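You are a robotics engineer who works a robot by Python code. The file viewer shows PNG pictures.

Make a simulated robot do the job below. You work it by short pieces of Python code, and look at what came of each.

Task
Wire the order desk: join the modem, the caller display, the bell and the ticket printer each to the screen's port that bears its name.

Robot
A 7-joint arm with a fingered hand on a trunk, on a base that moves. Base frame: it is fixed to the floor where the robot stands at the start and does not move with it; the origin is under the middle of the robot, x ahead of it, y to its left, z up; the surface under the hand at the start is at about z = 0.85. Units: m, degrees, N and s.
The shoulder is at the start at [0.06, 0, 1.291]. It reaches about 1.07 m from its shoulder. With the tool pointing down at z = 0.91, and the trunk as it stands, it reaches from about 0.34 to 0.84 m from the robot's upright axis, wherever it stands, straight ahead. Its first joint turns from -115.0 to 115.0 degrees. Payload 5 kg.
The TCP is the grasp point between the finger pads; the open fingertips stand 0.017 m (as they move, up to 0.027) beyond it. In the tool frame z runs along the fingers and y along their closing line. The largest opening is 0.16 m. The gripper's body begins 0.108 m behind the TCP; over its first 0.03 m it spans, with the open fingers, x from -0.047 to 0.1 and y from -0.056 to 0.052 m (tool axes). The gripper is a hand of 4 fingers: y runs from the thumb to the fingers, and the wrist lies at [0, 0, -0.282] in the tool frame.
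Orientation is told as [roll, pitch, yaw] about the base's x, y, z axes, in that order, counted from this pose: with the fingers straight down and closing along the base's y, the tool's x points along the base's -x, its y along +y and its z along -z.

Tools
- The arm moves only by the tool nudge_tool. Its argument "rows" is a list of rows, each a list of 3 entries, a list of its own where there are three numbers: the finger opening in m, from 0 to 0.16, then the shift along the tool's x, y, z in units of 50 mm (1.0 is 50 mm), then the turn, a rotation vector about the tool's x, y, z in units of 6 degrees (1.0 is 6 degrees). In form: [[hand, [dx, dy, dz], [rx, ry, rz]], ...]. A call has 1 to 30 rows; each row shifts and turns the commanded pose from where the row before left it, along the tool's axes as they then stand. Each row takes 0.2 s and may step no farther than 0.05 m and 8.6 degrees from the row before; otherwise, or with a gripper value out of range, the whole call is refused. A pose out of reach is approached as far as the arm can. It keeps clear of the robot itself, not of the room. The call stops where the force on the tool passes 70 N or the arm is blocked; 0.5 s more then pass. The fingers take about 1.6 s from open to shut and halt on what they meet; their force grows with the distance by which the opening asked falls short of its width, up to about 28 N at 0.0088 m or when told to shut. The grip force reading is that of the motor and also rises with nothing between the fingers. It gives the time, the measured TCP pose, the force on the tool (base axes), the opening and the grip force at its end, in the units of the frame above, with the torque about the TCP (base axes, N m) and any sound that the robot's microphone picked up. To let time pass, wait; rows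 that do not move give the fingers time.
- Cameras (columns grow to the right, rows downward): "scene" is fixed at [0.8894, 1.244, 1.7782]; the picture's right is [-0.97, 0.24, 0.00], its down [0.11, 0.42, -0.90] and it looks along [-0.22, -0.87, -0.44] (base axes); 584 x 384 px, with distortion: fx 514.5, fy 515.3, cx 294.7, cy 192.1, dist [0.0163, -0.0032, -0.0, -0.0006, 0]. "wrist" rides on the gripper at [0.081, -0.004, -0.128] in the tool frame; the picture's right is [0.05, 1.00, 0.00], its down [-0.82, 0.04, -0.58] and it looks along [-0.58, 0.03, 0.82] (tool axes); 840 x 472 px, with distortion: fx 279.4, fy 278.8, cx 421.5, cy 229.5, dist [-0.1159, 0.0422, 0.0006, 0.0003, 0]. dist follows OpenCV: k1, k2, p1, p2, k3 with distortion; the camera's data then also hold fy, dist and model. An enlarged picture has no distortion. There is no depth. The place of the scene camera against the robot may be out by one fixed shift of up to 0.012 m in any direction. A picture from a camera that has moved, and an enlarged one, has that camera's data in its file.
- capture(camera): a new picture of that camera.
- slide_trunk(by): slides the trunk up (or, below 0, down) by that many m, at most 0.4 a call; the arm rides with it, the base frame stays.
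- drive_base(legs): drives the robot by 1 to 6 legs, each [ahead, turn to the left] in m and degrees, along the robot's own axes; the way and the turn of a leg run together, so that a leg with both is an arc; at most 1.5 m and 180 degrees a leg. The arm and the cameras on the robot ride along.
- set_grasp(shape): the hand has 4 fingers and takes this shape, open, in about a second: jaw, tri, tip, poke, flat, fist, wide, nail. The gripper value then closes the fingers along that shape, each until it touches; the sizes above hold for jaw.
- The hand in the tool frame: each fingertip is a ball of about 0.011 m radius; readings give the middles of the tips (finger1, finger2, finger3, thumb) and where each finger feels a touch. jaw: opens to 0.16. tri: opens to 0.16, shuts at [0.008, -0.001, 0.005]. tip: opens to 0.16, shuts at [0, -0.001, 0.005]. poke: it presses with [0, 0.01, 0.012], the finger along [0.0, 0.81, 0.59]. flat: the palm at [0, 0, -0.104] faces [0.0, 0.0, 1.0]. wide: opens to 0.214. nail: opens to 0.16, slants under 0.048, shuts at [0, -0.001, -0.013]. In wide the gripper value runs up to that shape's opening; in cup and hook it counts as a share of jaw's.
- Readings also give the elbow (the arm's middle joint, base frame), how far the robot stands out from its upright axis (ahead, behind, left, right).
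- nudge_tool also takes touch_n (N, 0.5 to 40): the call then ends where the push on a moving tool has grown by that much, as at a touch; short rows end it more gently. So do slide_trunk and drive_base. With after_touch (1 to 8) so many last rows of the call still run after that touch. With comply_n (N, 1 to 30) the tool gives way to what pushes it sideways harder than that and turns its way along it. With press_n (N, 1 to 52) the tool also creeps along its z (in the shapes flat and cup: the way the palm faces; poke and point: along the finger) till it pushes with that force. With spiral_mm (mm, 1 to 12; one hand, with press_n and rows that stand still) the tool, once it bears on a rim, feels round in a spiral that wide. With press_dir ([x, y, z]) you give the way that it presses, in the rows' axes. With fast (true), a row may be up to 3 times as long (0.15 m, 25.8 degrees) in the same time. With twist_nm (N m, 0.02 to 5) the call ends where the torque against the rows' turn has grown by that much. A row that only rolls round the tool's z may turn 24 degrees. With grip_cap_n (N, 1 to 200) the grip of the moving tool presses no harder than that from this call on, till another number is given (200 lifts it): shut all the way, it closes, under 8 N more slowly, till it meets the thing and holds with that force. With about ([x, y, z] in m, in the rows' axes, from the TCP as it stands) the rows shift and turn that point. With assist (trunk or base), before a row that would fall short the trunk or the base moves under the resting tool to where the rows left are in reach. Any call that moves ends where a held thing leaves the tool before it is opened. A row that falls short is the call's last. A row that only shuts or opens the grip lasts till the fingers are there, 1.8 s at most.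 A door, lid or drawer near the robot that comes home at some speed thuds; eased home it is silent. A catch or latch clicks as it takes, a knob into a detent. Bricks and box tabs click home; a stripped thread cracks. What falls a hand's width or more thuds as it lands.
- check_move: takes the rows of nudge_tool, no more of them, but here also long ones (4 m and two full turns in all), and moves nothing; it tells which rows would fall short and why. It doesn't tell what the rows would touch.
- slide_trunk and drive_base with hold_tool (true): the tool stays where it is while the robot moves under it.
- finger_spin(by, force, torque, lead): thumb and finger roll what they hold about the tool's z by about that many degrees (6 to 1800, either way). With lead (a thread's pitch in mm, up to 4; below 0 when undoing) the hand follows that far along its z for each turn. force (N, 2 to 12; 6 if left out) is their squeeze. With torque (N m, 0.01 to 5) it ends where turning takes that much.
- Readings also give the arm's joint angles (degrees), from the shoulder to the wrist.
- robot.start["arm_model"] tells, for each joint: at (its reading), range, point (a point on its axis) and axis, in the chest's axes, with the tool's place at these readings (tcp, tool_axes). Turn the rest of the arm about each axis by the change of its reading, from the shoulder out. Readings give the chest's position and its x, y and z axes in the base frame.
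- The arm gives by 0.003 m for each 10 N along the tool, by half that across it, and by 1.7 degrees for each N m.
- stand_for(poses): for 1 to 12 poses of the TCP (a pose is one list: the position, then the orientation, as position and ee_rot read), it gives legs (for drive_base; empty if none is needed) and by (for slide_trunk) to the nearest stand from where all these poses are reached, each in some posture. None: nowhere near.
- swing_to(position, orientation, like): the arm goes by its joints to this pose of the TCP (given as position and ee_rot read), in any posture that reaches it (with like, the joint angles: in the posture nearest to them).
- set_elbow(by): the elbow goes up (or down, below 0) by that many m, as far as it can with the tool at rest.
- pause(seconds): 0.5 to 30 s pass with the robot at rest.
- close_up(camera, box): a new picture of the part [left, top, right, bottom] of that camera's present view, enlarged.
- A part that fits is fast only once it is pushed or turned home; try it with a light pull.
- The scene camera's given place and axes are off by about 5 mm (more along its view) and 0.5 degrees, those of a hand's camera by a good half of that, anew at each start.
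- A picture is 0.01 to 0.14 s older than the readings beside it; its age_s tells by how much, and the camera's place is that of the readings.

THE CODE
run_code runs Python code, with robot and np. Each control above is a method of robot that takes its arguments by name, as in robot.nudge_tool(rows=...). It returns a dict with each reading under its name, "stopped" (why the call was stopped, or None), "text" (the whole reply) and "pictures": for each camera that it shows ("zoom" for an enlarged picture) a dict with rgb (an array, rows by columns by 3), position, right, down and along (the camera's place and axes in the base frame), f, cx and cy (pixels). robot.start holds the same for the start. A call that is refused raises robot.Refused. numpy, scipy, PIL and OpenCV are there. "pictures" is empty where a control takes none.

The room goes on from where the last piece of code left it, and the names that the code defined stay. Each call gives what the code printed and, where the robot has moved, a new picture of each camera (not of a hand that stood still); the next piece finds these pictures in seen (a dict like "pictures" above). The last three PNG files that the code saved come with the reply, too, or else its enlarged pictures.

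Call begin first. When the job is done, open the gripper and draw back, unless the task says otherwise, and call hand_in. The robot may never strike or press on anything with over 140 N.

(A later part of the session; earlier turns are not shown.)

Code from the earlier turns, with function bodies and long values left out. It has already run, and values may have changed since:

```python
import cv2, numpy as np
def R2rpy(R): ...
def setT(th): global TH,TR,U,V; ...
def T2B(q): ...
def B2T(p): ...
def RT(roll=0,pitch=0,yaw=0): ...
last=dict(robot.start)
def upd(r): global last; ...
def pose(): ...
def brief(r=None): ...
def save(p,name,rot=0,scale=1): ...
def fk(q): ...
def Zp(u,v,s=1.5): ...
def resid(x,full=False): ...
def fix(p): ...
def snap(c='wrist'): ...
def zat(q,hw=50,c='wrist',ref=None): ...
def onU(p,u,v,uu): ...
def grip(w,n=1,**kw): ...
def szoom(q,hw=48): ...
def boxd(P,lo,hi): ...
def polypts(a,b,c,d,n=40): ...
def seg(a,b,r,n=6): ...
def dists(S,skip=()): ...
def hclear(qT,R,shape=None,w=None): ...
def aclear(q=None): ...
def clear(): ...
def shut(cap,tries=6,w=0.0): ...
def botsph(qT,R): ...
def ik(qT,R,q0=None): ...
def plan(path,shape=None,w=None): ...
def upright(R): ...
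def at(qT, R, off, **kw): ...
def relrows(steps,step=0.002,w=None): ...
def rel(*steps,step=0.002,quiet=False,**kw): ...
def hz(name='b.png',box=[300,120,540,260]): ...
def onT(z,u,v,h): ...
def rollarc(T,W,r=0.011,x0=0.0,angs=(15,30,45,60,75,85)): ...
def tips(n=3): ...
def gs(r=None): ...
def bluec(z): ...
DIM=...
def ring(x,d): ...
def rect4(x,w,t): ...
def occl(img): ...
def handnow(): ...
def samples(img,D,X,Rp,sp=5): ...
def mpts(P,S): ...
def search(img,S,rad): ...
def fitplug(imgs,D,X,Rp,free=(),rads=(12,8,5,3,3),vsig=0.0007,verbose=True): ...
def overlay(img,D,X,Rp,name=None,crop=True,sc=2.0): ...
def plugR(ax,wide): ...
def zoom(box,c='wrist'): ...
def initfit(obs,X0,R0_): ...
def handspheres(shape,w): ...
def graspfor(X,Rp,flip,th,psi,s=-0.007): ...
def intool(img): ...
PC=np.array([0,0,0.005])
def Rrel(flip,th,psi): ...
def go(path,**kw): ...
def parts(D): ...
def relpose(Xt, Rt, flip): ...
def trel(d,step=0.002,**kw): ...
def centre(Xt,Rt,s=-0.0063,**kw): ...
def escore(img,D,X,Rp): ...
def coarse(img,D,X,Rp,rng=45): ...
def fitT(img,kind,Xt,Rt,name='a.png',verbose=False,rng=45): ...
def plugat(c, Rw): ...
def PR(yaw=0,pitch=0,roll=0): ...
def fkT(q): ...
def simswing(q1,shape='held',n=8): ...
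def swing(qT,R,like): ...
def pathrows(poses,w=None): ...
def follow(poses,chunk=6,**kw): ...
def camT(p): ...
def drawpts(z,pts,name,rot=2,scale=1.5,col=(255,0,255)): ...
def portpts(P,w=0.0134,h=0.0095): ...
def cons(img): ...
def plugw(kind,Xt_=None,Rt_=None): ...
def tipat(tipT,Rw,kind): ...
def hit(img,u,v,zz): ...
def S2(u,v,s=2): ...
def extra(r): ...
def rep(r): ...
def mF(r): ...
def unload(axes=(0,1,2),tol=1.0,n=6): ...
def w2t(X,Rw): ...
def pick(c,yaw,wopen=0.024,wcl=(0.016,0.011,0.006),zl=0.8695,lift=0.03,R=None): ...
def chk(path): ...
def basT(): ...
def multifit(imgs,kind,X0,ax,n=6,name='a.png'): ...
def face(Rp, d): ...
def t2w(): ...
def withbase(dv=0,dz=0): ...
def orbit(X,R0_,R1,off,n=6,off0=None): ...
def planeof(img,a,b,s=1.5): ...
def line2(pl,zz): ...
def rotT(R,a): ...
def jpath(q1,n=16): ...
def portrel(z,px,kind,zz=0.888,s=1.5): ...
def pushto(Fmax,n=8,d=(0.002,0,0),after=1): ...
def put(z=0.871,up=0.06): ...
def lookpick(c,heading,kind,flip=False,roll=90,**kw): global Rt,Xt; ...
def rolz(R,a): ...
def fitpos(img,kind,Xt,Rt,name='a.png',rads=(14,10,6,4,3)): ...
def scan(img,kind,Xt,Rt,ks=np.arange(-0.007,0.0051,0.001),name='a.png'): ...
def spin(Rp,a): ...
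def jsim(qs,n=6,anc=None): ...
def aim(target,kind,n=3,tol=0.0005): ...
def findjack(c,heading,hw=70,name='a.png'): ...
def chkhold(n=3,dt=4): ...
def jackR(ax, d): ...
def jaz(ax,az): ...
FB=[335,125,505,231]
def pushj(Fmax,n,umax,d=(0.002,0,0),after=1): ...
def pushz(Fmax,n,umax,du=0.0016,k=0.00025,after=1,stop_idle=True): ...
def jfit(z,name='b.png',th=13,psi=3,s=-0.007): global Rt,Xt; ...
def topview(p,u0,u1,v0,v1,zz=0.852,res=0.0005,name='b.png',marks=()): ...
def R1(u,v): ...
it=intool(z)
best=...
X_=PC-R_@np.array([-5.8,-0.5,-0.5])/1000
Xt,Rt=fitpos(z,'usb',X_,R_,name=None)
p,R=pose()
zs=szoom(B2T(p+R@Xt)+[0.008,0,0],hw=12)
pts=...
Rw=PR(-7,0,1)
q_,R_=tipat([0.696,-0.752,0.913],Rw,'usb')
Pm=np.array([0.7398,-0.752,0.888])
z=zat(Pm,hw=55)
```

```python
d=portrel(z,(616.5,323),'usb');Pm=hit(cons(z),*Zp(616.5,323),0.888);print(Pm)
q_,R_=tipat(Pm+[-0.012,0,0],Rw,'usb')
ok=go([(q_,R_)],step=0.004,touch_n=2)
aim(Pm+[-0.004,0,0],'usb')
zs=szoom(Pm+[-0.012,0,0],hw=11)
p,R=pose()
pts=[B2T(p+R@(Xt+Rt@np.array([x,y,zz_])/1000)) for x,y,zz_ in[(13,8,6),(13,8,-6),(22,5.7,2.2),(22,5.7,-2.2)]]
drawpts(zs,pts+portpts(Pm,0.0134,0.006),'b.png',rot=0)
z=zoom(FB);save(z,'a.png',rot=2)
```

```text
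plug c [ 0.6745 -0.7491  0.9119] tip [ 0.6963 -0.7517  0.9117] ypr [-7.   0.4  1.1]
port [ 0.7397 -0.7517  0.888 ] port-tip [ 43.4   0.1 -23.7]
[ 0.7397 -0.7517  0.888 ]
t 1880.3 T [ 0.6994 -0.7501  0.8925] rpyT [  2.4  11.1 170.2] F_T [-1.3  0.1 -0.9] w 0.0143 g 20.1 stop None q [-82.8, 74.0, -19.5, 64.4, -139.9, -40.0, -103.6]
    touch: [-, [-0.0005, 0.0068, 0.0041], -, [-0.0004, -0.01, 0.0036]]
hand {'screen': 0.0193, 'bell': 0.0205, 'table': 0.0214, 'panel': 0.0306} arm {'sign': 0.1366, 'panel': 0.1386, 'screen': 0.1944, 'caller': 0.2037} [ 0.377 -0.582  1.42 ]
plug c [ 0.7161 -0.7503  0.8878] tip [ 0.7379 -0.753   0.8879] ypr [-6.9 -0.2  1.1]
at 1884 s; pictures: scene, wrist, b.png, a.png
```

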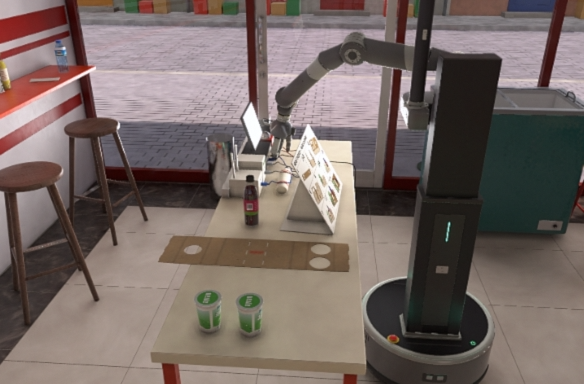

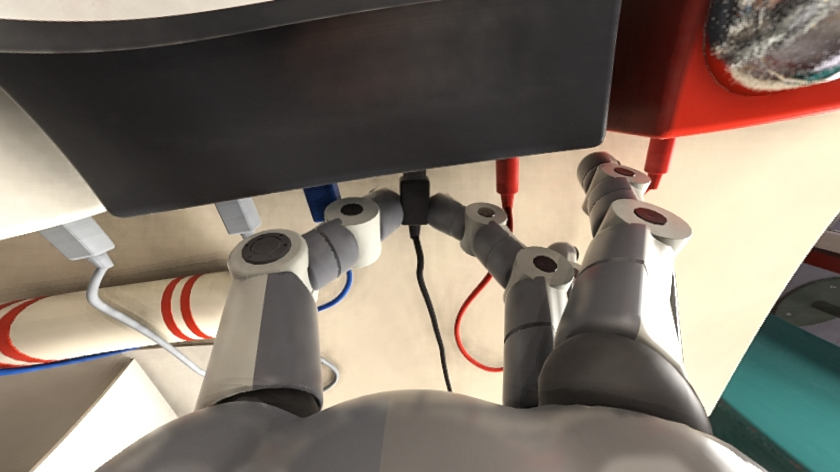

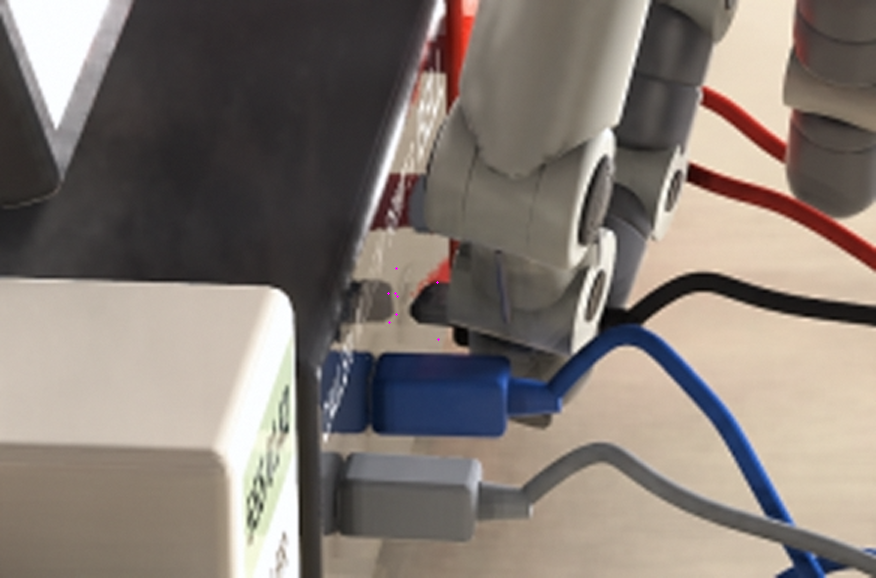

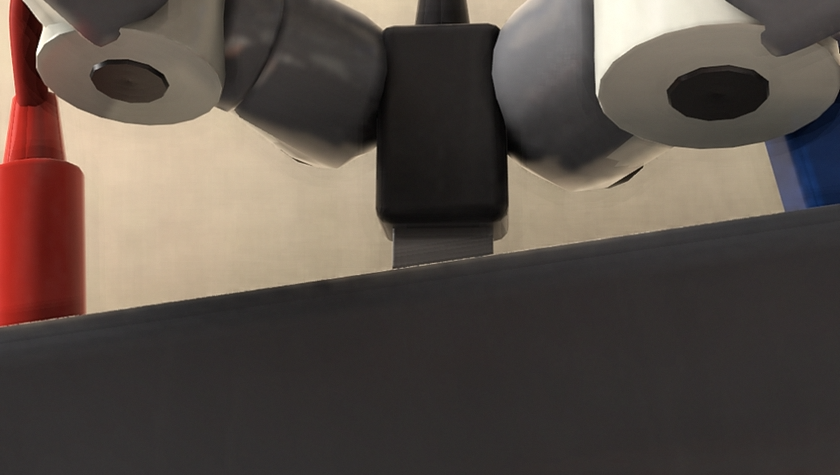

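```python
aim(Pm+[-0.0025,0,0.0003],'usb',tol=0.0004)
zs=szoom(Pm+[-0.014,0.02,0],hw=11)
p,R=pose()
pts=[B2T(p+R@(Xt+Rt@np.array([x,y,zz_])/1000)) for x,y,zz_ in[(13,8,6),(13,8,-6),(22,5.7,2.2),(22,5.7,-2.2),(22,-5.7,2.2),(-23,2.6,0)]]
for v0 in(-0.7016,-0.6512):
    pts+=[[u,v0+dv,0.888+dz] for u in(0.739,0.7135) for dv,dz in((0.008,0.006),(0.008,-0.006),(-0.008,0.006))]
drawpts(zs,pts,'b.png',rot=0,scale=2,col=(0,255,0))
```

```text
plug c [ 0.7156 -0.7496  0.8882] tip [ 0.7374 -0.7523  0.8883] ypr [-6.9 -0.2  1.1]
at 1886 s; pictures: scene, wrist, b.png
```

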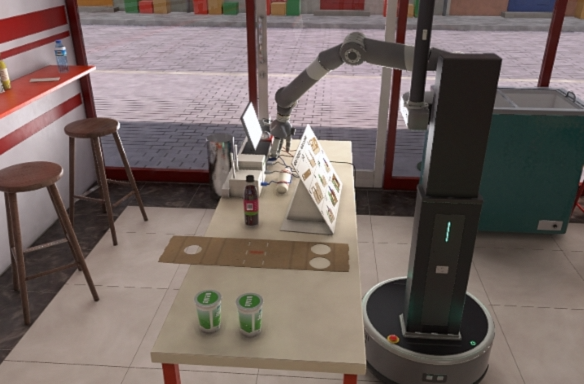

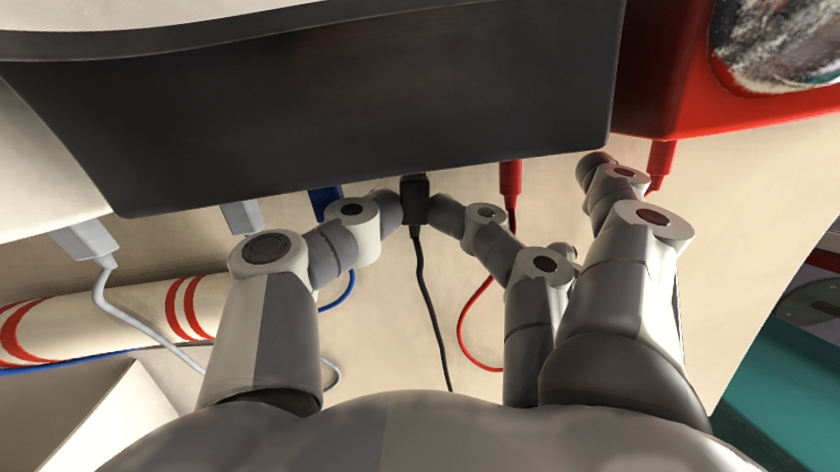

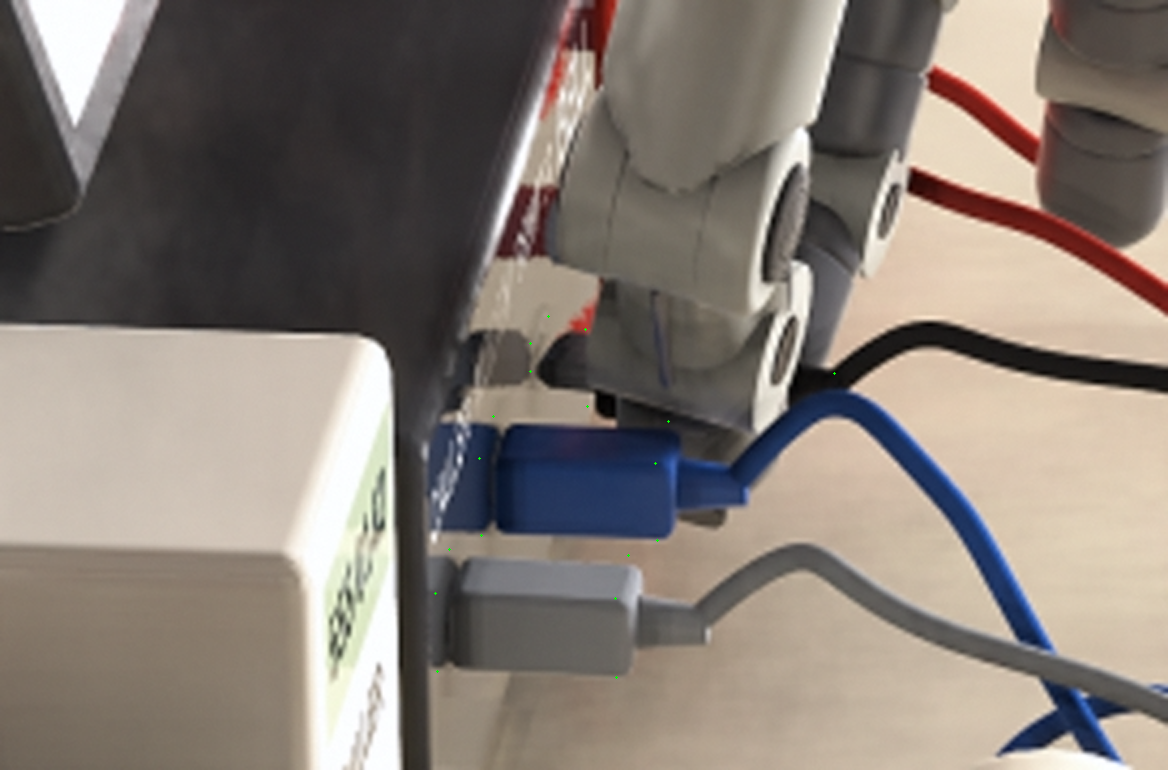

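```python
aim(Pm+[-0.002,0,0.002],'usb',tol=0.0005)
ok=pushz(6,5,0.716,du=0.0014)
plugw('usb')
zs=szoom(Pm+[-0.014,0.02,0],hw=11);save(zs,'b.png',scale=1.5)
```

```text
plug c [ 0.7164 -0.7472  0.8908] tip [ 0.7382 -0.7498  0.8909] ypr [-6.9 -0.3  1.1]
[ 0.7106 -0.7464  0.8938] F [-1.3  0.4 -0.2] gap 32.8 ['-', 'T', '-', 'T'] []
[ 0.7121 -0.7476  0.8941] F [-2.6  0.2 -0.8] gap 32.8 ['-', 'T', '-', 'T'] []
[ 0.7127 -0.7488  0.8943] F [-3.7  0.4 -1.3] gap 32.8 ['-', 'T', '-', 'T'] []
[ 0.714  -0.7476  0.8942] F [-5.4  0.1 -0.7] gap 32.8 ['-', 'T', '-', 'T'] []
[ 0.7142 -0.747   0.8936] F [-7.3 -0.3 -0.5] gap 32.8 ['-', 'T', '-', 'T'] []
plug c [ 0.7209 -0.7477  0.8891] tip [ 0.7427 -0.7504  0.8891] ypr [-7.  -0.   0.9]
at 1894 s; pictures: scene, wrist, b.png
```

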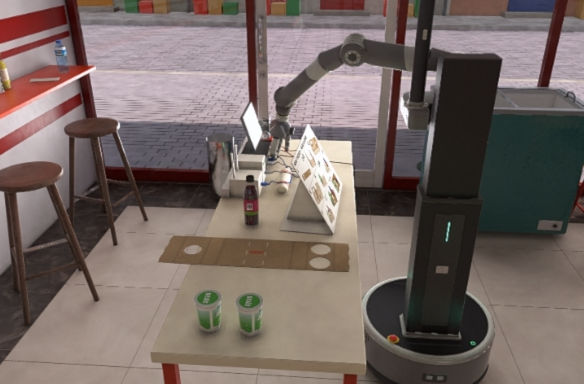

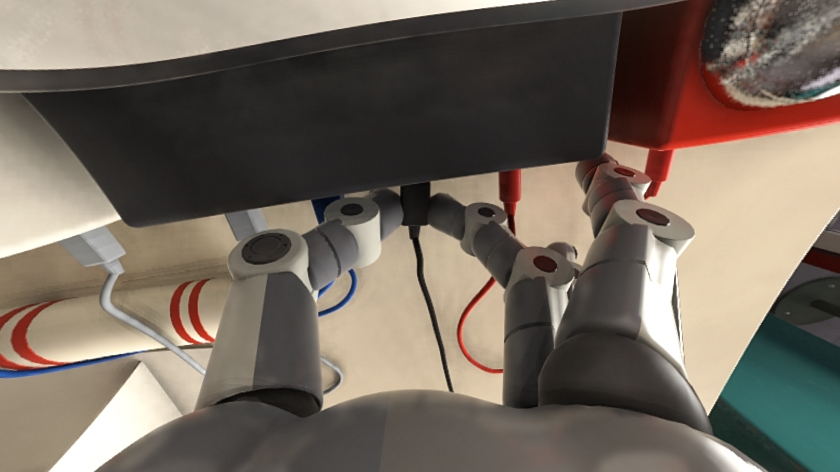

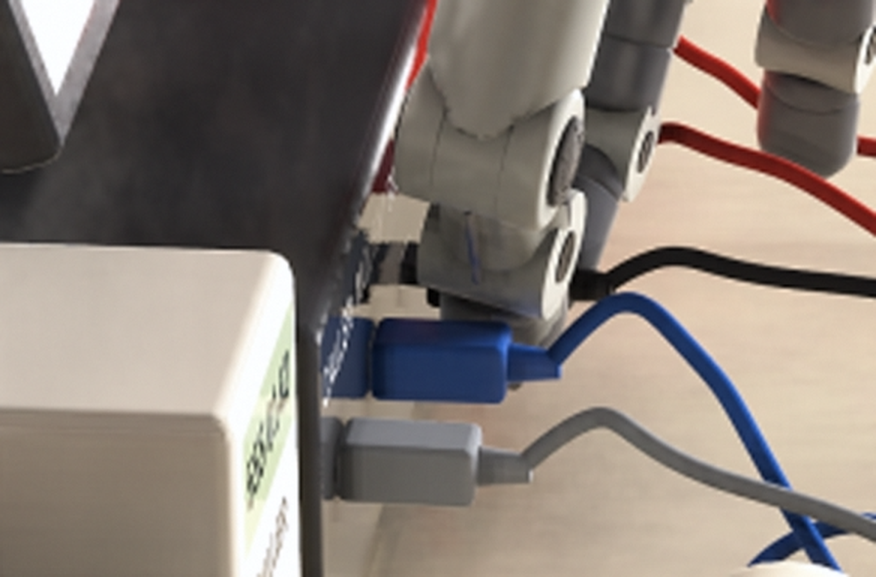

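```python
r=grip(0.004,3);print(r['gripper_force'])
sn=pushz(19,12,0.7235,du=0.0015)
print(sn)
zs=szoom(Pm+[-0.014,0.02,0],hw=11);save(zs,'b.png',scale=1.5)
```

```text
27.4
[ 0.7143 -0.7482  0.8934] F [-7.4  0.3 -0.6] gap 32.8 ['-', 'T', '-', 'T'] []
[ 0.7148 -0.7482  0.8934] F [-8.9  0.8 -0.9] gap 32.8 ['-', 'T', '-', 'T'] []
[ 0.716  -0.7486  0.8933] F [-11.3   1.   -0.4] gap 32.8 ['-', 'T', '-', 'T'] []
[ 0.7173 -0.7488  0.8927] F [-13.9  -0.1   0.2] gap 32.8 ['-', 'T', '-', 'T'] []
[ 0.7176 -0.7489  0.8926] F [-14.7   0.7  -0.2] gap 32.8 ['-', 'T', '-', 'T'] []
[ 0.7188 -0.7481  0.8933] F [-16.2   1.4   0.6] gap 32.8 ['-', 'T', '-', 'T'] []
[ 0.719  -0.7479  0.8932] F [-18.1   0.7   0.8] gap 32.7 ['-', 'T', '-', 'T'] []
[ 0.72   -0.7484  0.8936] F [-18.9   0.7   0.9] gap 32.7 ['T', 'T', '-', 'T'] ['heard: snap']
True
at 1904 s; pictures: scene, wrist, b.png
```

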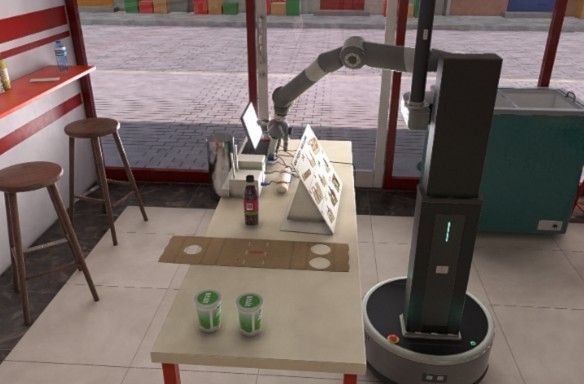

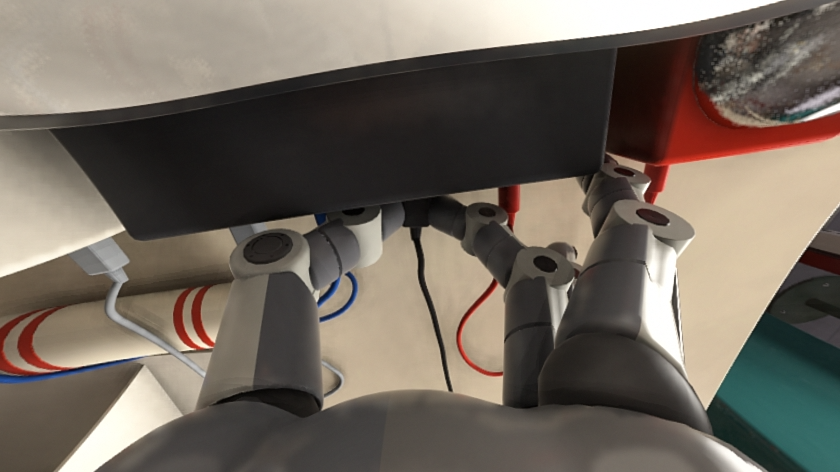

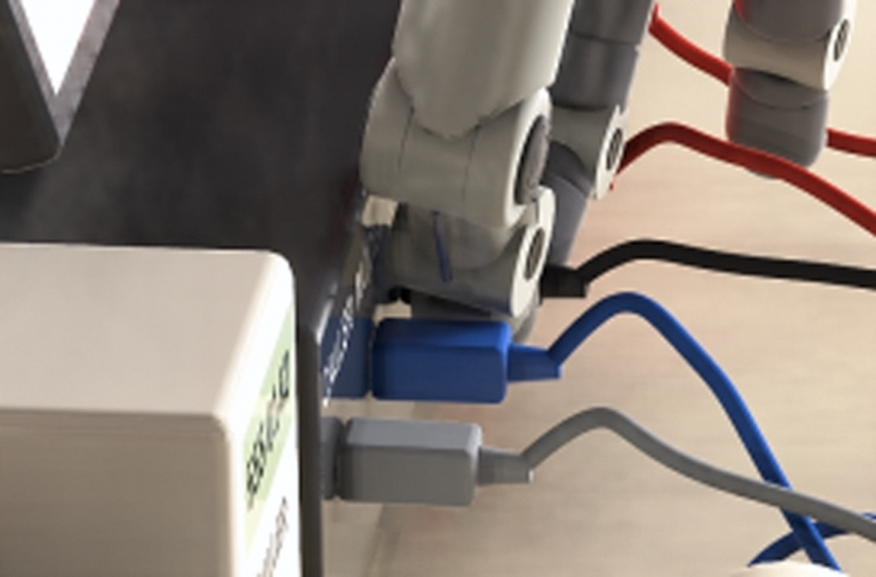

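```python
unload()
for w_ in(0.012,0.017,0.021): r=grip(w_,2,grip_cap_n=200)
brief(r)
rel([-0.006,0,0.004],step=0.002,touch_n=4)
rel([-0.006,0,0.022],step=0.004,touch_n=4)
ok=go([([0.668,-0.752,0.96],RT(0,6,178))],step=0.01)
z=zat([0.725,-0.752,0.888],hw=60);save(z,'a.png',rot=2)
```

```text
F [-18.9   0.6   1.2]
F [-9.7 -1.7 -0.6]
F [-6.4 -1.3 -1.1]
F [-4.3 -0.9 -1.6]
F [-2.8 -1.2 -0.6]
F [-2.3 -1.5 -1.1]
t 1913.9 T [ 0.7169 -0.7502  0.894 ] rpyT [  2.6  11.1 170.2] F_T [ 0.3 -1.9  1.3] w 0.0225 g 0.0 stop None q [-82.8, 76.8, -20.5, 58.1, -139.5, -44.0, -100.0]
    touch: [-, -, -, [-0.0031, -0.0403, -0.0039]]
t 1915.2 T [ 0.7126 -0.7481  0.8971] rpyT [  2.5  11.  170.1] F_T [ 0.2 -0.3  0.4] w 0.0198 g 0.0 stop None q [-83.0, 75.4, -20.3, 60.8, -139.4, -42.7, -101.3]
    touch: [-, -, -, [-0.0028, -0.0396, -0.0009]]
t 1916.9 T [ 0.7056 -0.747   0.9201] rpyT [  2.5  11.3 170.3] F_T [-0.5 -0.2  0.1] w 0.0208 g 0.0 stop None q [-83.5, 71.8, -20.5, 64.6, -139.5, -42.6, -102.2]
t 1918.6 T [ 0.6688 -0.7543  0.9589] rpyT [ -0.1   6.2 177.8] F_T [-0.1  1.   0.1] w 0.0208 g 0.1 stop None q [-80.1, 65.6, -17.8, 69.2, -140.2, -50.2, -109.8]
hand {'dome': 0.0434, 'bell': 0.0449, 'screen': 0.0482, 'panel': 0.0688} arm {'panel': 0.1765, 'sign': 0.1838, 'dome': 0.2598, 'screen': 0.263} [ 0.36  -0.597  1.474]
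at 1919 s; pictures: scene, wrist, a.png
```

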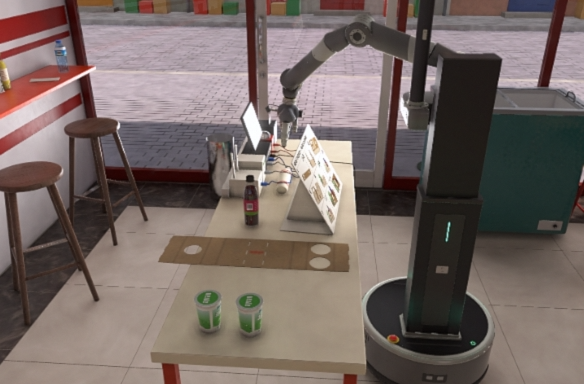

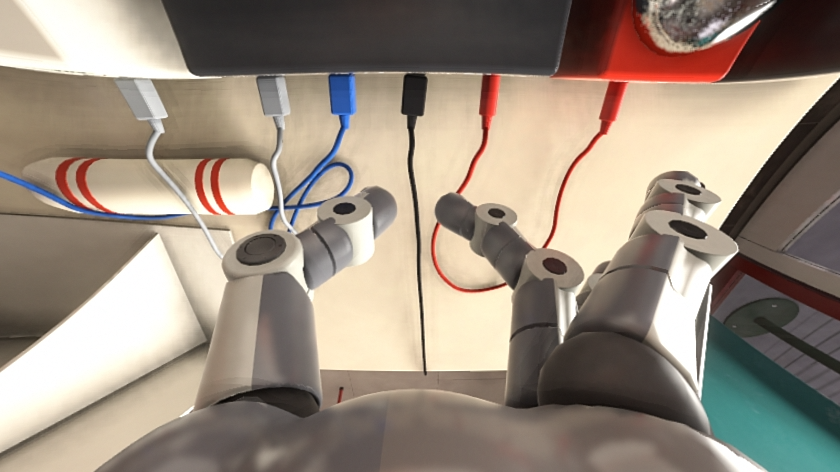

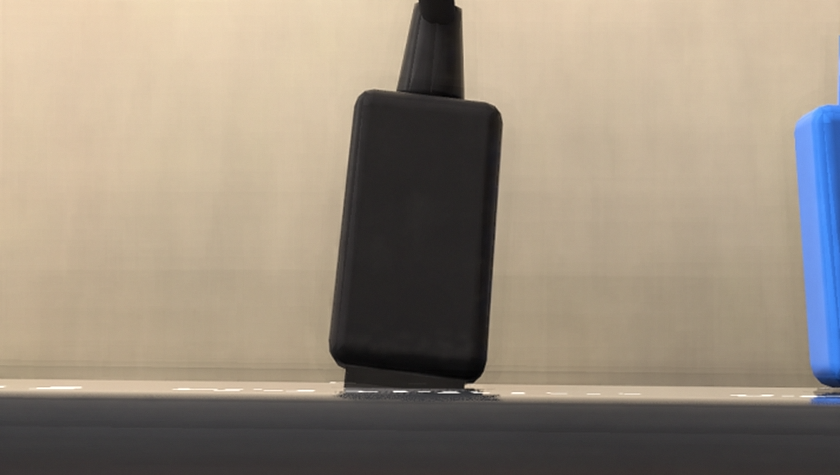

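```python
Xt,Rt=fitT(z,'usb',*w2t(T2B([0.7252,-0.7508,0.888]),PR(-5,0,0)));plugw('usb')
X,Rp=t2w()
c=cons(z)
for px in((432,30),(428,95),(408,372)): print(hit(c,*Zp(*px,s=1),0.891))
```

```text
score 0.82 plug c [ 0.725  -0.752   0.8862] tip [ 0.7468 -0.7541  0.8856] ypr [-5.6  1.5  1.2]
[ 0.7056 -0.7506  0.891 ]
[ 0.7122 -0.751   0.891 ]
[ 0.738  -0.7531  0.891 ]
at 1919 s; pictures: a.png
```

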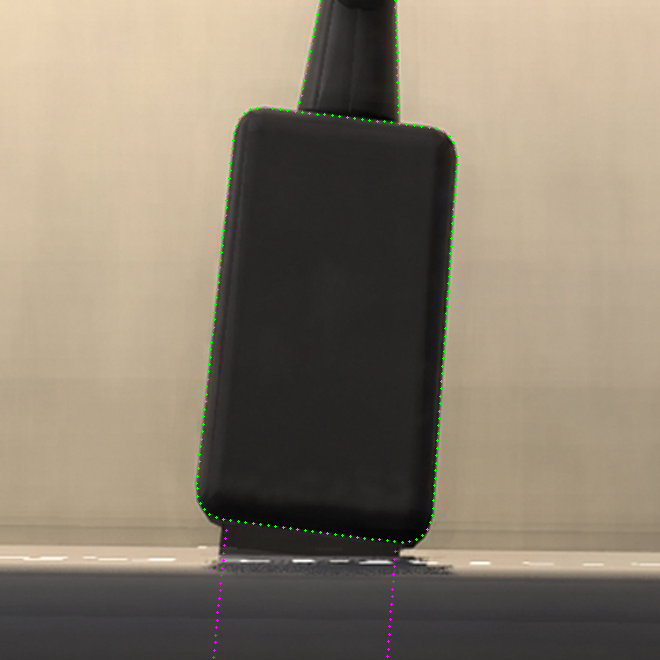

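```python
Rb=RT(3,11.5,176.5);tg=np.array([0.7005,-0.7515,0.8882])-TR.T@Rb@PC;print(tg)
grip(0.02,2)
ok=go([(tg+[-0.003,0,0.03],Rb)],step=0.008)
ok=go([(tg,Rb)],step=0.003,touch_n=2.5)
for w_ in(0.014,0.010,0.0075): r=grip(w_,2)
brief(r)
z=zoom([335,122,505,218]);save(z,'a.png',rot=2)
```

```text
[ 0.6995 -0.7512  0.8931]
t 1920.9 T [ 0.6973 -0.7505  0.9238] rpyT [  2.9  11.2 176.4] F_T [ 0.  -0.4 -1.4] w 0.0208 g 0.0 stop None q [-82.2, 70.0, -18.7, 67.4, -140.3, -40.9, -110.5]
hand {'bell': 0.0133, 'screen': 0.0171, 'dome': 0.0209, 'panel': 0.0435} arm {'sign': 0.151, 'panel': 0.1529, 'screen': 0.2234, 'caller': 0.2314} [ 0.371 -0.585  1.445]
t 1923.4 T [ 0.6984 -0.7511  0.8933] rpyT [  3.4  11.6 176.5] F_T [-0.6 -0.5  0.1] w 0.0203 g 0.1 stop None q [-82.0, 73.5, -18.4, 65.5, -140.1, -38.2, -111.5]
hand {'screen': 0.0118, 'bell': 0.0121, 'dome': 0.0213, 'table': 0.0217} arm {'sign': 0.1378, 'panel': 0.1424, 'screen': 0.1941, 'caller': 0.2052} [ 0.376 -0.587  1.422]
t 1926.8 T [ 0.6984 -0.7512  0.8935] rpyT [  3.3  11.6 176.6] F_T [-0.4 -0.   0.2] w 0.0078 g 0.0 stop None q [-81.9, 73.5, -18.4, 65.5, -140.1, -38.2, -111.6]
at 1927 s; pictures: scene, wrist, a.png
```

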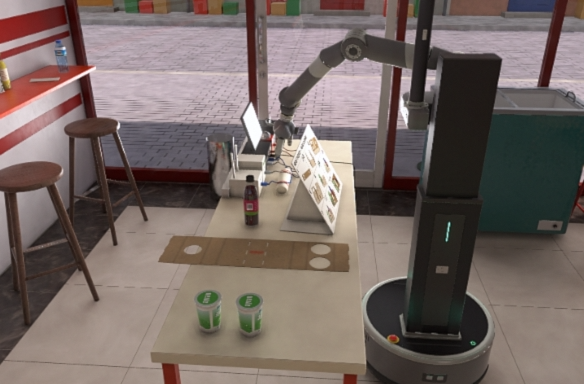

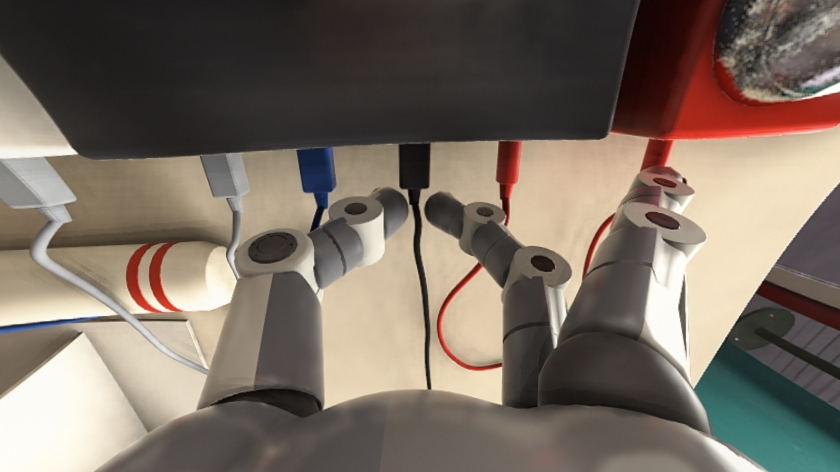

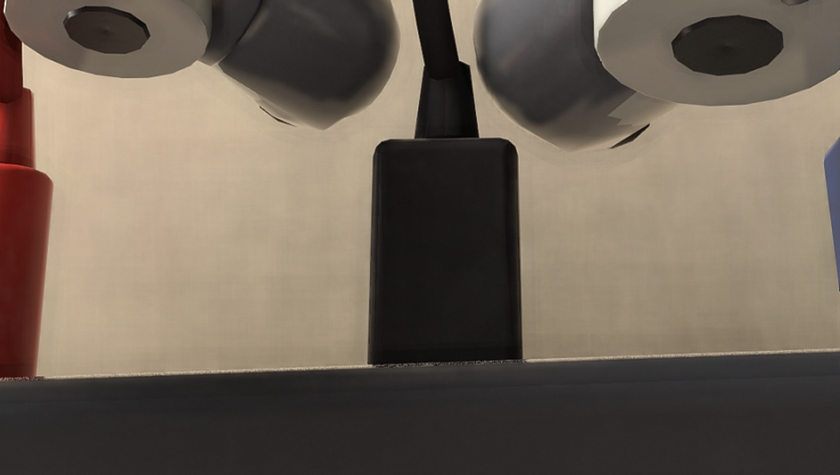

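```python
sn=pushz(18,14,0.7095,du=0.0015)
z=zoom([335,122,505,218]);save(z,'a.png',rot=2)
```

```text
[ 0.6993 -0.751   0.8928] F [-0.2  0.1  0. ] gap 29.7 [] []
[ 0.7013 -0.7512  0.8931] F [ 0.1  0.  -0.2] gap 29.7 [] []
[ 0.7017 -0.7505  0.8931] F [-0.7  0.5 -0.4] gap 31.3 [] []
[ 0.7049 -0.7498  0.8922] F [-1.9  0.7  0.1] gap 31.3 ['-', '-', '-', 'T'] []
[ 0.7051 -0.7507  0.893 ] F [-1.8  0.6  0.2] gap 32.0 ['-', 'T', '-', 'T'] []
[ 0.7057 -0.7508  0.8929] F [-2.4  0.5 -0.4] gap 33.3 ['-', 'T', '-', 'T'] []
[ 0.7061 -0.7505  0.8926] F [-4.7  0.3 -0. ] gap 31.9 ['-', 'T', '-', 'T'] []
[ 0.7057 -0.7507  0.8931] F [-6.3  0.2 -0.6] gap 32.3 ['-', 'T', '-', 'T'] []
[ 0.7062 -0.7509  0.8935] F [-8.  -0.5 -0.4] gap 31.6 ['-', 'T', '-', 'T'] []
[ 0.7083 -0.7518  0.8936] F [-9.5 -0.6 -0.6] gap 32.1 ['-', 'T', '-', 'T'] []
[ 0.7083 -0.7518  0.8919] F [-11.7  -0.7   0.4] gap 31.4 ['-', 'T', '-', 'T'] []
[ 0.7085 -0.7513  0.892 ] F [-13.7  -1.1   0.1] gap 30.5 ['-', 'T', '-', 'T'] []
[ 0.7098 -0.7528  0.891 ] F [-16.3  -0.4   0.2] gap 31.1 ['-', 'T', '-', 'T'] []
at 1942 s; pictures: scene, wrist, a.png
```

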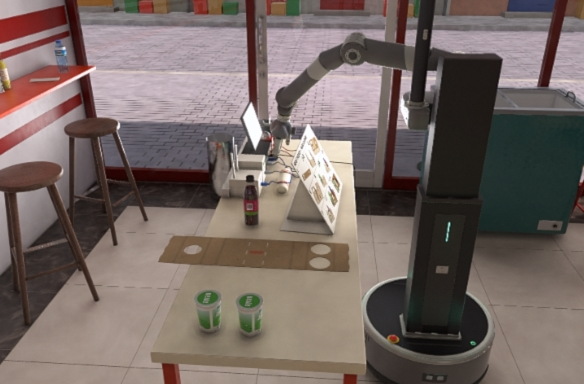

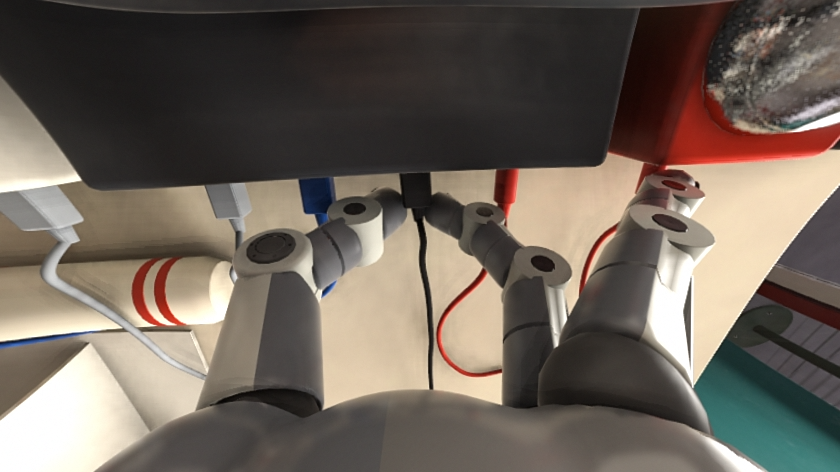

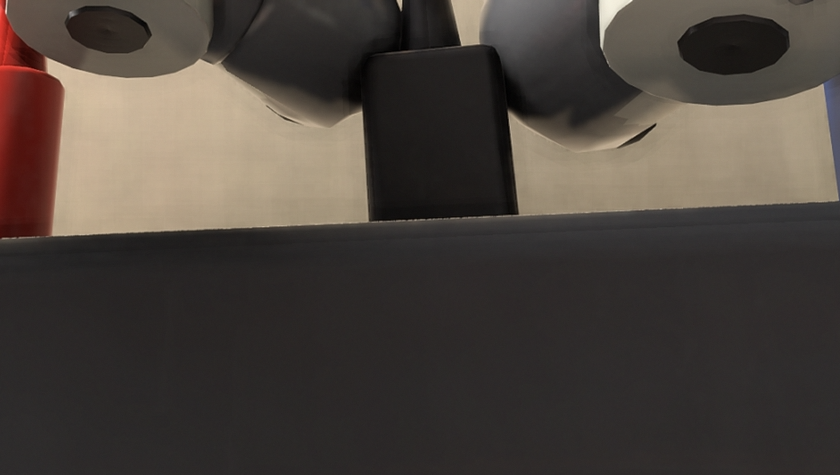

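```python
rel([-0.004,0,0],[-0.004,0,0],[-0.003,0,0],step=0.002)
for w_ in(0.012,0.018): r=grip(w_,2,grip_cap_n=200)
rel([-0.003,0,0.028],step=0.004,touch_n=4)
ok=go([([0.668,-0.752,0.96],RT(0,6,178))],step=0.01)
z=zat([0.725,-0.752,0.888],hw=60);save(z,'a.png',rot=2)
z=zat([0.725,-0.77,0.888],hw=230);save(z,'b.png',rot=2)
```

```text
t 1943.9 T [ 0.7053 -0.751   0.893 ] rpyT [  3.4  11.7 176.5] F_T [-1.9 -1.  -0.6] w 0.0067 g 0.0 stop None q [-82.1, 74.6, -18.9, 63.1, -139.9, -39.8, -110.2]
    touch: [-, [0.0063, 0.0082, 0.0067], -, [0.0055, -0.0079, 0.0051]]
t 1948.0 T [ 0.7036 -0.7504  0.9203] rpyT [  3.4  11.6 176.5] F_T [ 0.4 -0.5 -0.4] w 0.0177 g 0.1 stop None q [-82.6, 70.9, -19.3, 66.3, -139.9, -40.5, -110.3]
t 1949.6 T [ 0.6671 -0.7524  0.9612] rpyT [ -0.1   6.  178.3] F_T [-0.  -0.9  0.1] w 0.0177 g 0.0 stop None q [-80.4, 65.4, -18.3, 69.6, -139.5, -50.5, -110.6]
hand {'dome': 0.0449, 'bell': 0.0471, 'screen': 0.0493, 'panel': 0.0707} arm {'panel': 0.1797, 'sign': 0.184, 'dome': 0.2632, 'screen': 0.2664} [ 0.359 -0.595  1.477]
Traceback (most recent call last):
  File "code312", line 6, in <module>
    z=zat([0.725,-0.77,0.888],hw=230);save(z,'b.png',rot=2)
  File "code17", line 7, in zat
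    return zoom([u-hw,v-hh,u+hw,v+hh],c)
  File "code73", line 5, in zoom
    p=_z0(box,c)
  File "code13", line 9, in zoom
    p=robot.close_up(camera=c,box=[int(b) for b in box])['pictures']['zoom']
      ~~~~~~~~~~~~~~^^^^^^^^^^^^^^^^^^^^^^^^^^^^^^^^^^^^
Refused: -39 is not a number from 0 to 472
at 1950 s; pictures: scene, wrist, a.png
```

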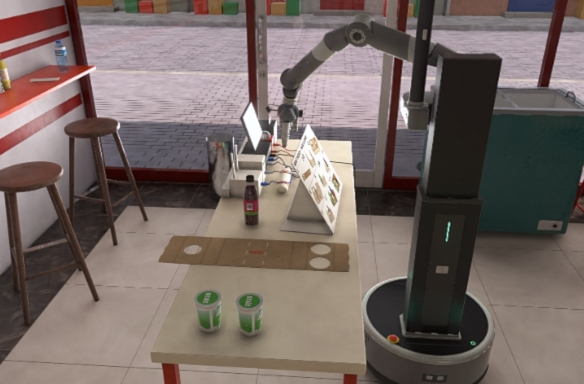

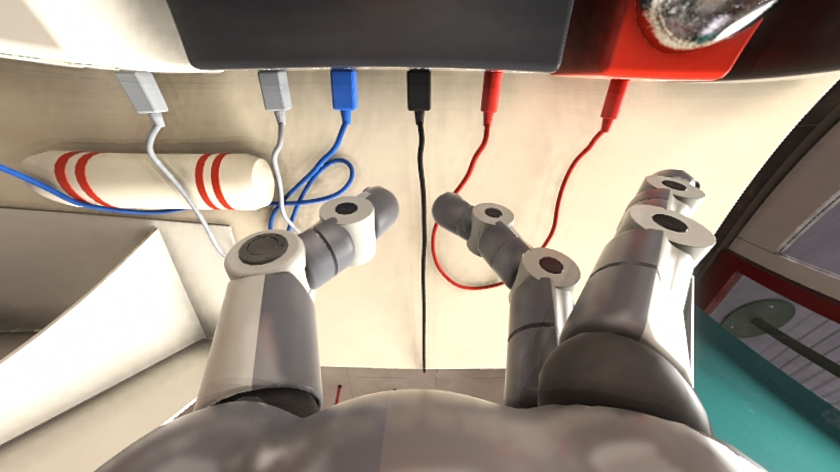

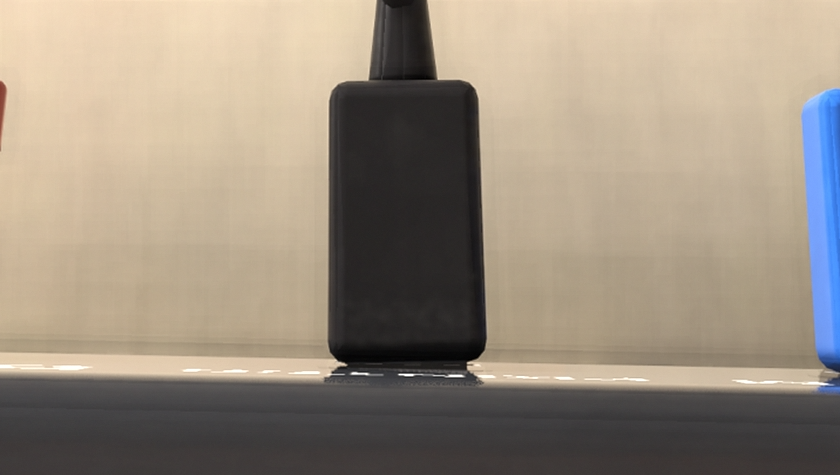

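```python
pF=[([0.58,-0.79,1.03],RT(0,3,165)),([0.50,-0.82,1.05],RT(0,0,115)),([0.48,-0.83,1.03],RT(0,0,55)),([0.40,-0.84,1.0],RT(10,-28,25)),([0.27,-0.84,0.95],RT(15,-55,15)),([0.23,-0.85,0.78],RT(0,-60,25))]
plan(pF,'tip',0.028)
print(B2T(last['chest position']))
```

```text
[ 0.58 -0.79  1.03] err 0.0 [ -81.   53.  -23.   86. -139.  -51. -105.] H {'sign': 0.16, 'table': 0.1603, 'dome': 0.168, 'screen': 0.1691} A {'sign': 0.2391, 'panel': 0.2769, 'dome': 0.3426, 'screen': 0.3562}
[ 0.5  -0.82  1.05] err 0.0 [ -83.   49.  -34.   96. -130.  -54.  -66.] H {'table': 0.1805, 'sign': 0.2206, 'dome': 0.2337, 'screen': 0.2352} A {'sign': 0.282, 'panel': 0.3427, 'dome': 0.3881, 'printer': 0.3971}
[ 0.48 -0.83  1.03] err 0.0 [ -87.   53.  -41.   98. -120.  -55.  -15.] H {'table': 0.1605, 'sign': 0.1989, 'dome': 0.2367, 'printer': 0.2431} A {'sign': 0.2814, 'panel': 0.3495, 'dome': 0.3824, 'printer': 0.3896}
[ 0.4  -0.84  1.  ] err 0.0 [-59.  52. -28. 108. -92. -66. -26.] H {'table': 0.1259, 'sign': 0.2117, 'leg': 0.2308, 'wrap': 0.3101} A {'table': 0.3337, 'leg': 0.3766, 'sign': 0.412, 'printer': 0.4582}
[ 0.27 -0.84  0.95] err 0.0 [-27.  65. -19. 110. -78. -88. -52.] H {'table': 0.102, 'leg': 0.2056, 'sign': 0.2766, 'wrap': 0.4121} A {'table': 0.317, 'leg': 0.356, 'sign': 0.514, 'printer': 0.6193}
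[ 0.23 -0.85  0.78] err 0.0 [-16.  92. -15.  90. -70. -89. -68.] H {'table': 0.1053, 'leg': 0.1777, 'sign': 0.2806, 'wrap': 0.4409} A {'table': 0.2903, 'leg': 0.3235, 'sign': 0.5006, 'printer': 0.6432}
[-0.0021 -0.4648  1.3498]
at 1950 s; pictures: none, as the robot has not moved
```

```python
ok=go(pF[:5],step=0.025,ang=7,w=0.028)
if ok: ok=go([([0.23,-0.86,0.85],RT(5,-58,22)),pF[5]],step=0.02,ang=7,touch_n=5)
```

```text
t 1951.0 T [ 0.5801 -0.7911  1.0293] rpyT [ -0.3   3.2 165. ] F_T [-0.3  0.4 -0.2] w 0.0267 g 0.0 stop None q [-80.4, 52.6, -23.2, 86.1, -138.6, -51.0, -105.0]
hand {'table': 0.1594, 'sign': 0.1617, 'dome': 0.1675, 'screen': 0.1688} arm {'sign': 0.2392, 'panel': 0.2788, 'dome': 0.3439, 'screen': 0.3575} [ 0.321 -0.592  1.556]
t 1953.0 T [ 0.5002 -0.8182  1.0494] rpyT [  0.5   0.2 115. ] F_T [-0.  -0.9 -0.1] w 0.0267 g 0.1 stop None q [-84.2, 48.7, -34.2, 96.2, -130.7, -54.0, -65.9]
hand {'table': 0.1796, 'sign': 0.2179, 'dome': 0.2339, 'screen': 0.2349} arm {'sign': 0.28, 'panel': 0.3437, 'dome': 0.3897, 'printer': 0.3994} [ 0.307 -0.576  1.581]
t 1955.2 T [ 0.4804 -0.8295  1.0317] rpyT [-0.2  0.  54.8] F_T [-0.4 -0.   0.6] w 0.0267 g 0.1 stop None q [-87.6, 52.7, -41.6, 98.6, -119.3, -55.0, -15.6]
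hand {'table': 0.1621, 'sign': 0.1981, 'dome': 0.2379, 'printer': 0.2444} arm {'sign': 0.2822, 'panel': 0.3525, 'dome': 0.3858, 'printer': 0.393} [ 0.323 -0.561  1.561]
t 1956.8 T [ 0.3985 -0.8412  0.9997] rpyT [ 10.3 -28.2  25.1] F_T [-0.4 -0.3  0.3] w 0.0267 g 0.1 stop None q [-57.1, 51.0, -26.4, 107.5, -94.5, -65.3, -26.3]
hand {'table': 0.1256, 'sign': 0.2142, 'leg': 0.23, 'wrap': 0.3124} arm {'table': 0.3348, 'leg': 0.3774, 'sign': 0.4144, 'printer': 0.4599} [ 0.262 -0.712  1.566]
t 1958.5 T [ 0.2713 -0.8387  0.9499] rpyT [ 14.9 -55.   14.7] F_T [-0.4 -0.   0.2] w 0.0267 g 0.1 stop None q [-25.2, 64.9, -17.2, 110.6, -79.3, -86.5, -53.0]
hand {'table': 0.1014, 'leg': 0.2062, 'sign': 0.2743, 'wrap': 0.4098} arm {'table': 0.3171, 'leg': 0.3564, 'sign': 0.5174, 'printer': 0.6194} [ 0.148 -0.86   1.479]
t 1963.4 T [ 0.2282 -0.8595  0.8513] rpyT [  4.9 -57.8  22.4] F_T [-0.1  0.4  0.9] w 0.0267 g 0.0 stop None q [-17.8, 80.3, -16.5, 98.9, -75.7, -88.1, -63.5]
hand {'table': 0.0984, 'leg': 0.1801, 'sign': 0.2882, 'wrap': 0.4428} arm {'table': 0.3051, 'leg': 0.339, 'sign': 0.5117, 'wrap': 0.6564} [ 0.111 -0.897  1.375]
t 1966.6 T [ 0.2308 -0.8509  0.7788] rpyT [  0.1 -60.1  24.9] F_T [ 0.8 -0.1 -0.1] w 0.0267 g 0.1 stop None q [-14.5, 91.1, -13.6, 90.2, -73.0, -87.2, -68.3]
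hand {'table': 0.1053, 'leg': 0.1769, 'sign': 0.2809, 'wrap': 0.4406} arm {'table': 0.2891, 'leg': 0.3218, 'sign': 0.5041, 'wrap': 0.6454} [ 0.091 -0.901  1.301]
at 1967 s; pictures: scene, wrist
```

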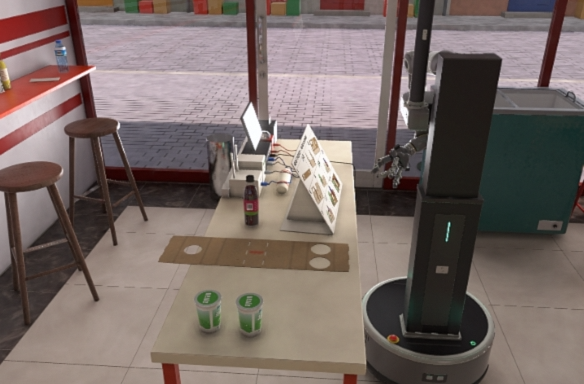

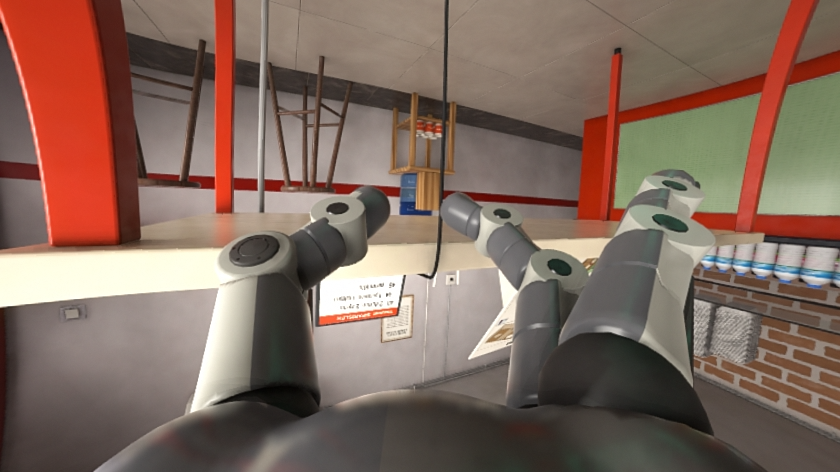

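```python
r=upd(robot.slide_trunk(by=-0.22));brief(r);clear()
r=upd(robot.pause(seconds=1))
p1=snap()
```

```text
t 1970.1 T [ 0.23   -0.8521  0.559 ] rpyT [  0.2 -60.2  24.8] F_T [ 0.4  0.7 -0.1] w 0.0267 g 0.1 stop None q [-14.9, 91.7, -14.0, 89.7, -72.2, -87.6, -68.0]
hand {'leg': 0.177, 'table': 0.2433, 'sign': 0.3812, 'wrap': 0.5176} arm {'table': 0.249, 'leg': 0.2885, 'sign': 0.4008, 'wrap': 0.5664} [ 0.093 -0.899  1.082]
at 1971 s; pictures: scene, wrist
```

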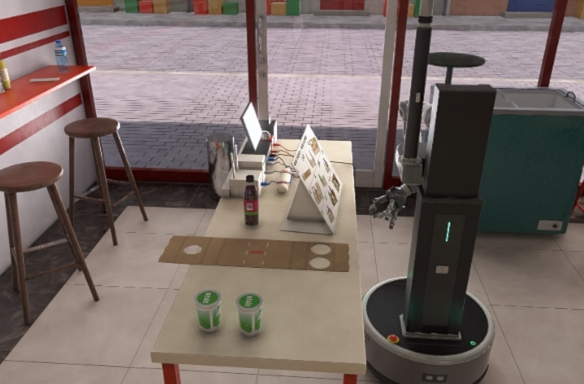

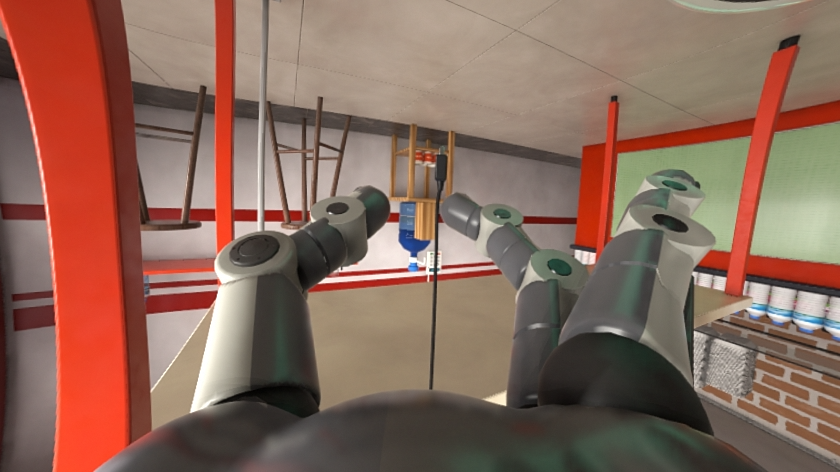

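```python
z1=zoom([441-50,168-28,441+50,168+28]);save(z1,'b.png')
ok=go([([0.29,-0.88,0.55],RT(0,-62,55))],step=0.015,ang=5,touch_n=5)
p2=snap()
```

```text
t 1974.2 T [ 0.29   -0.8785  0.5501] rpyT [ -0.1 -61.8  55.3] F_T [ 0.5 -0.2 -0.3] w 0.0267 g 0.0 stop None q [-22.2, 101.4, -13.3, 54.4, -89.1, -102.6, -43.6]
hand {'leg': 0.0818, 'table': 0.1801, 'sign': 0.4119, 'printer': 0.4916} arm {'table': 0.1563, 'leg': 0.1617, 'sign': 0.3635, 'wrap': 0.5124} [ 0.135 -0.871  1.018]
at 1974 s; pictures: scene, wrist, b.png
```

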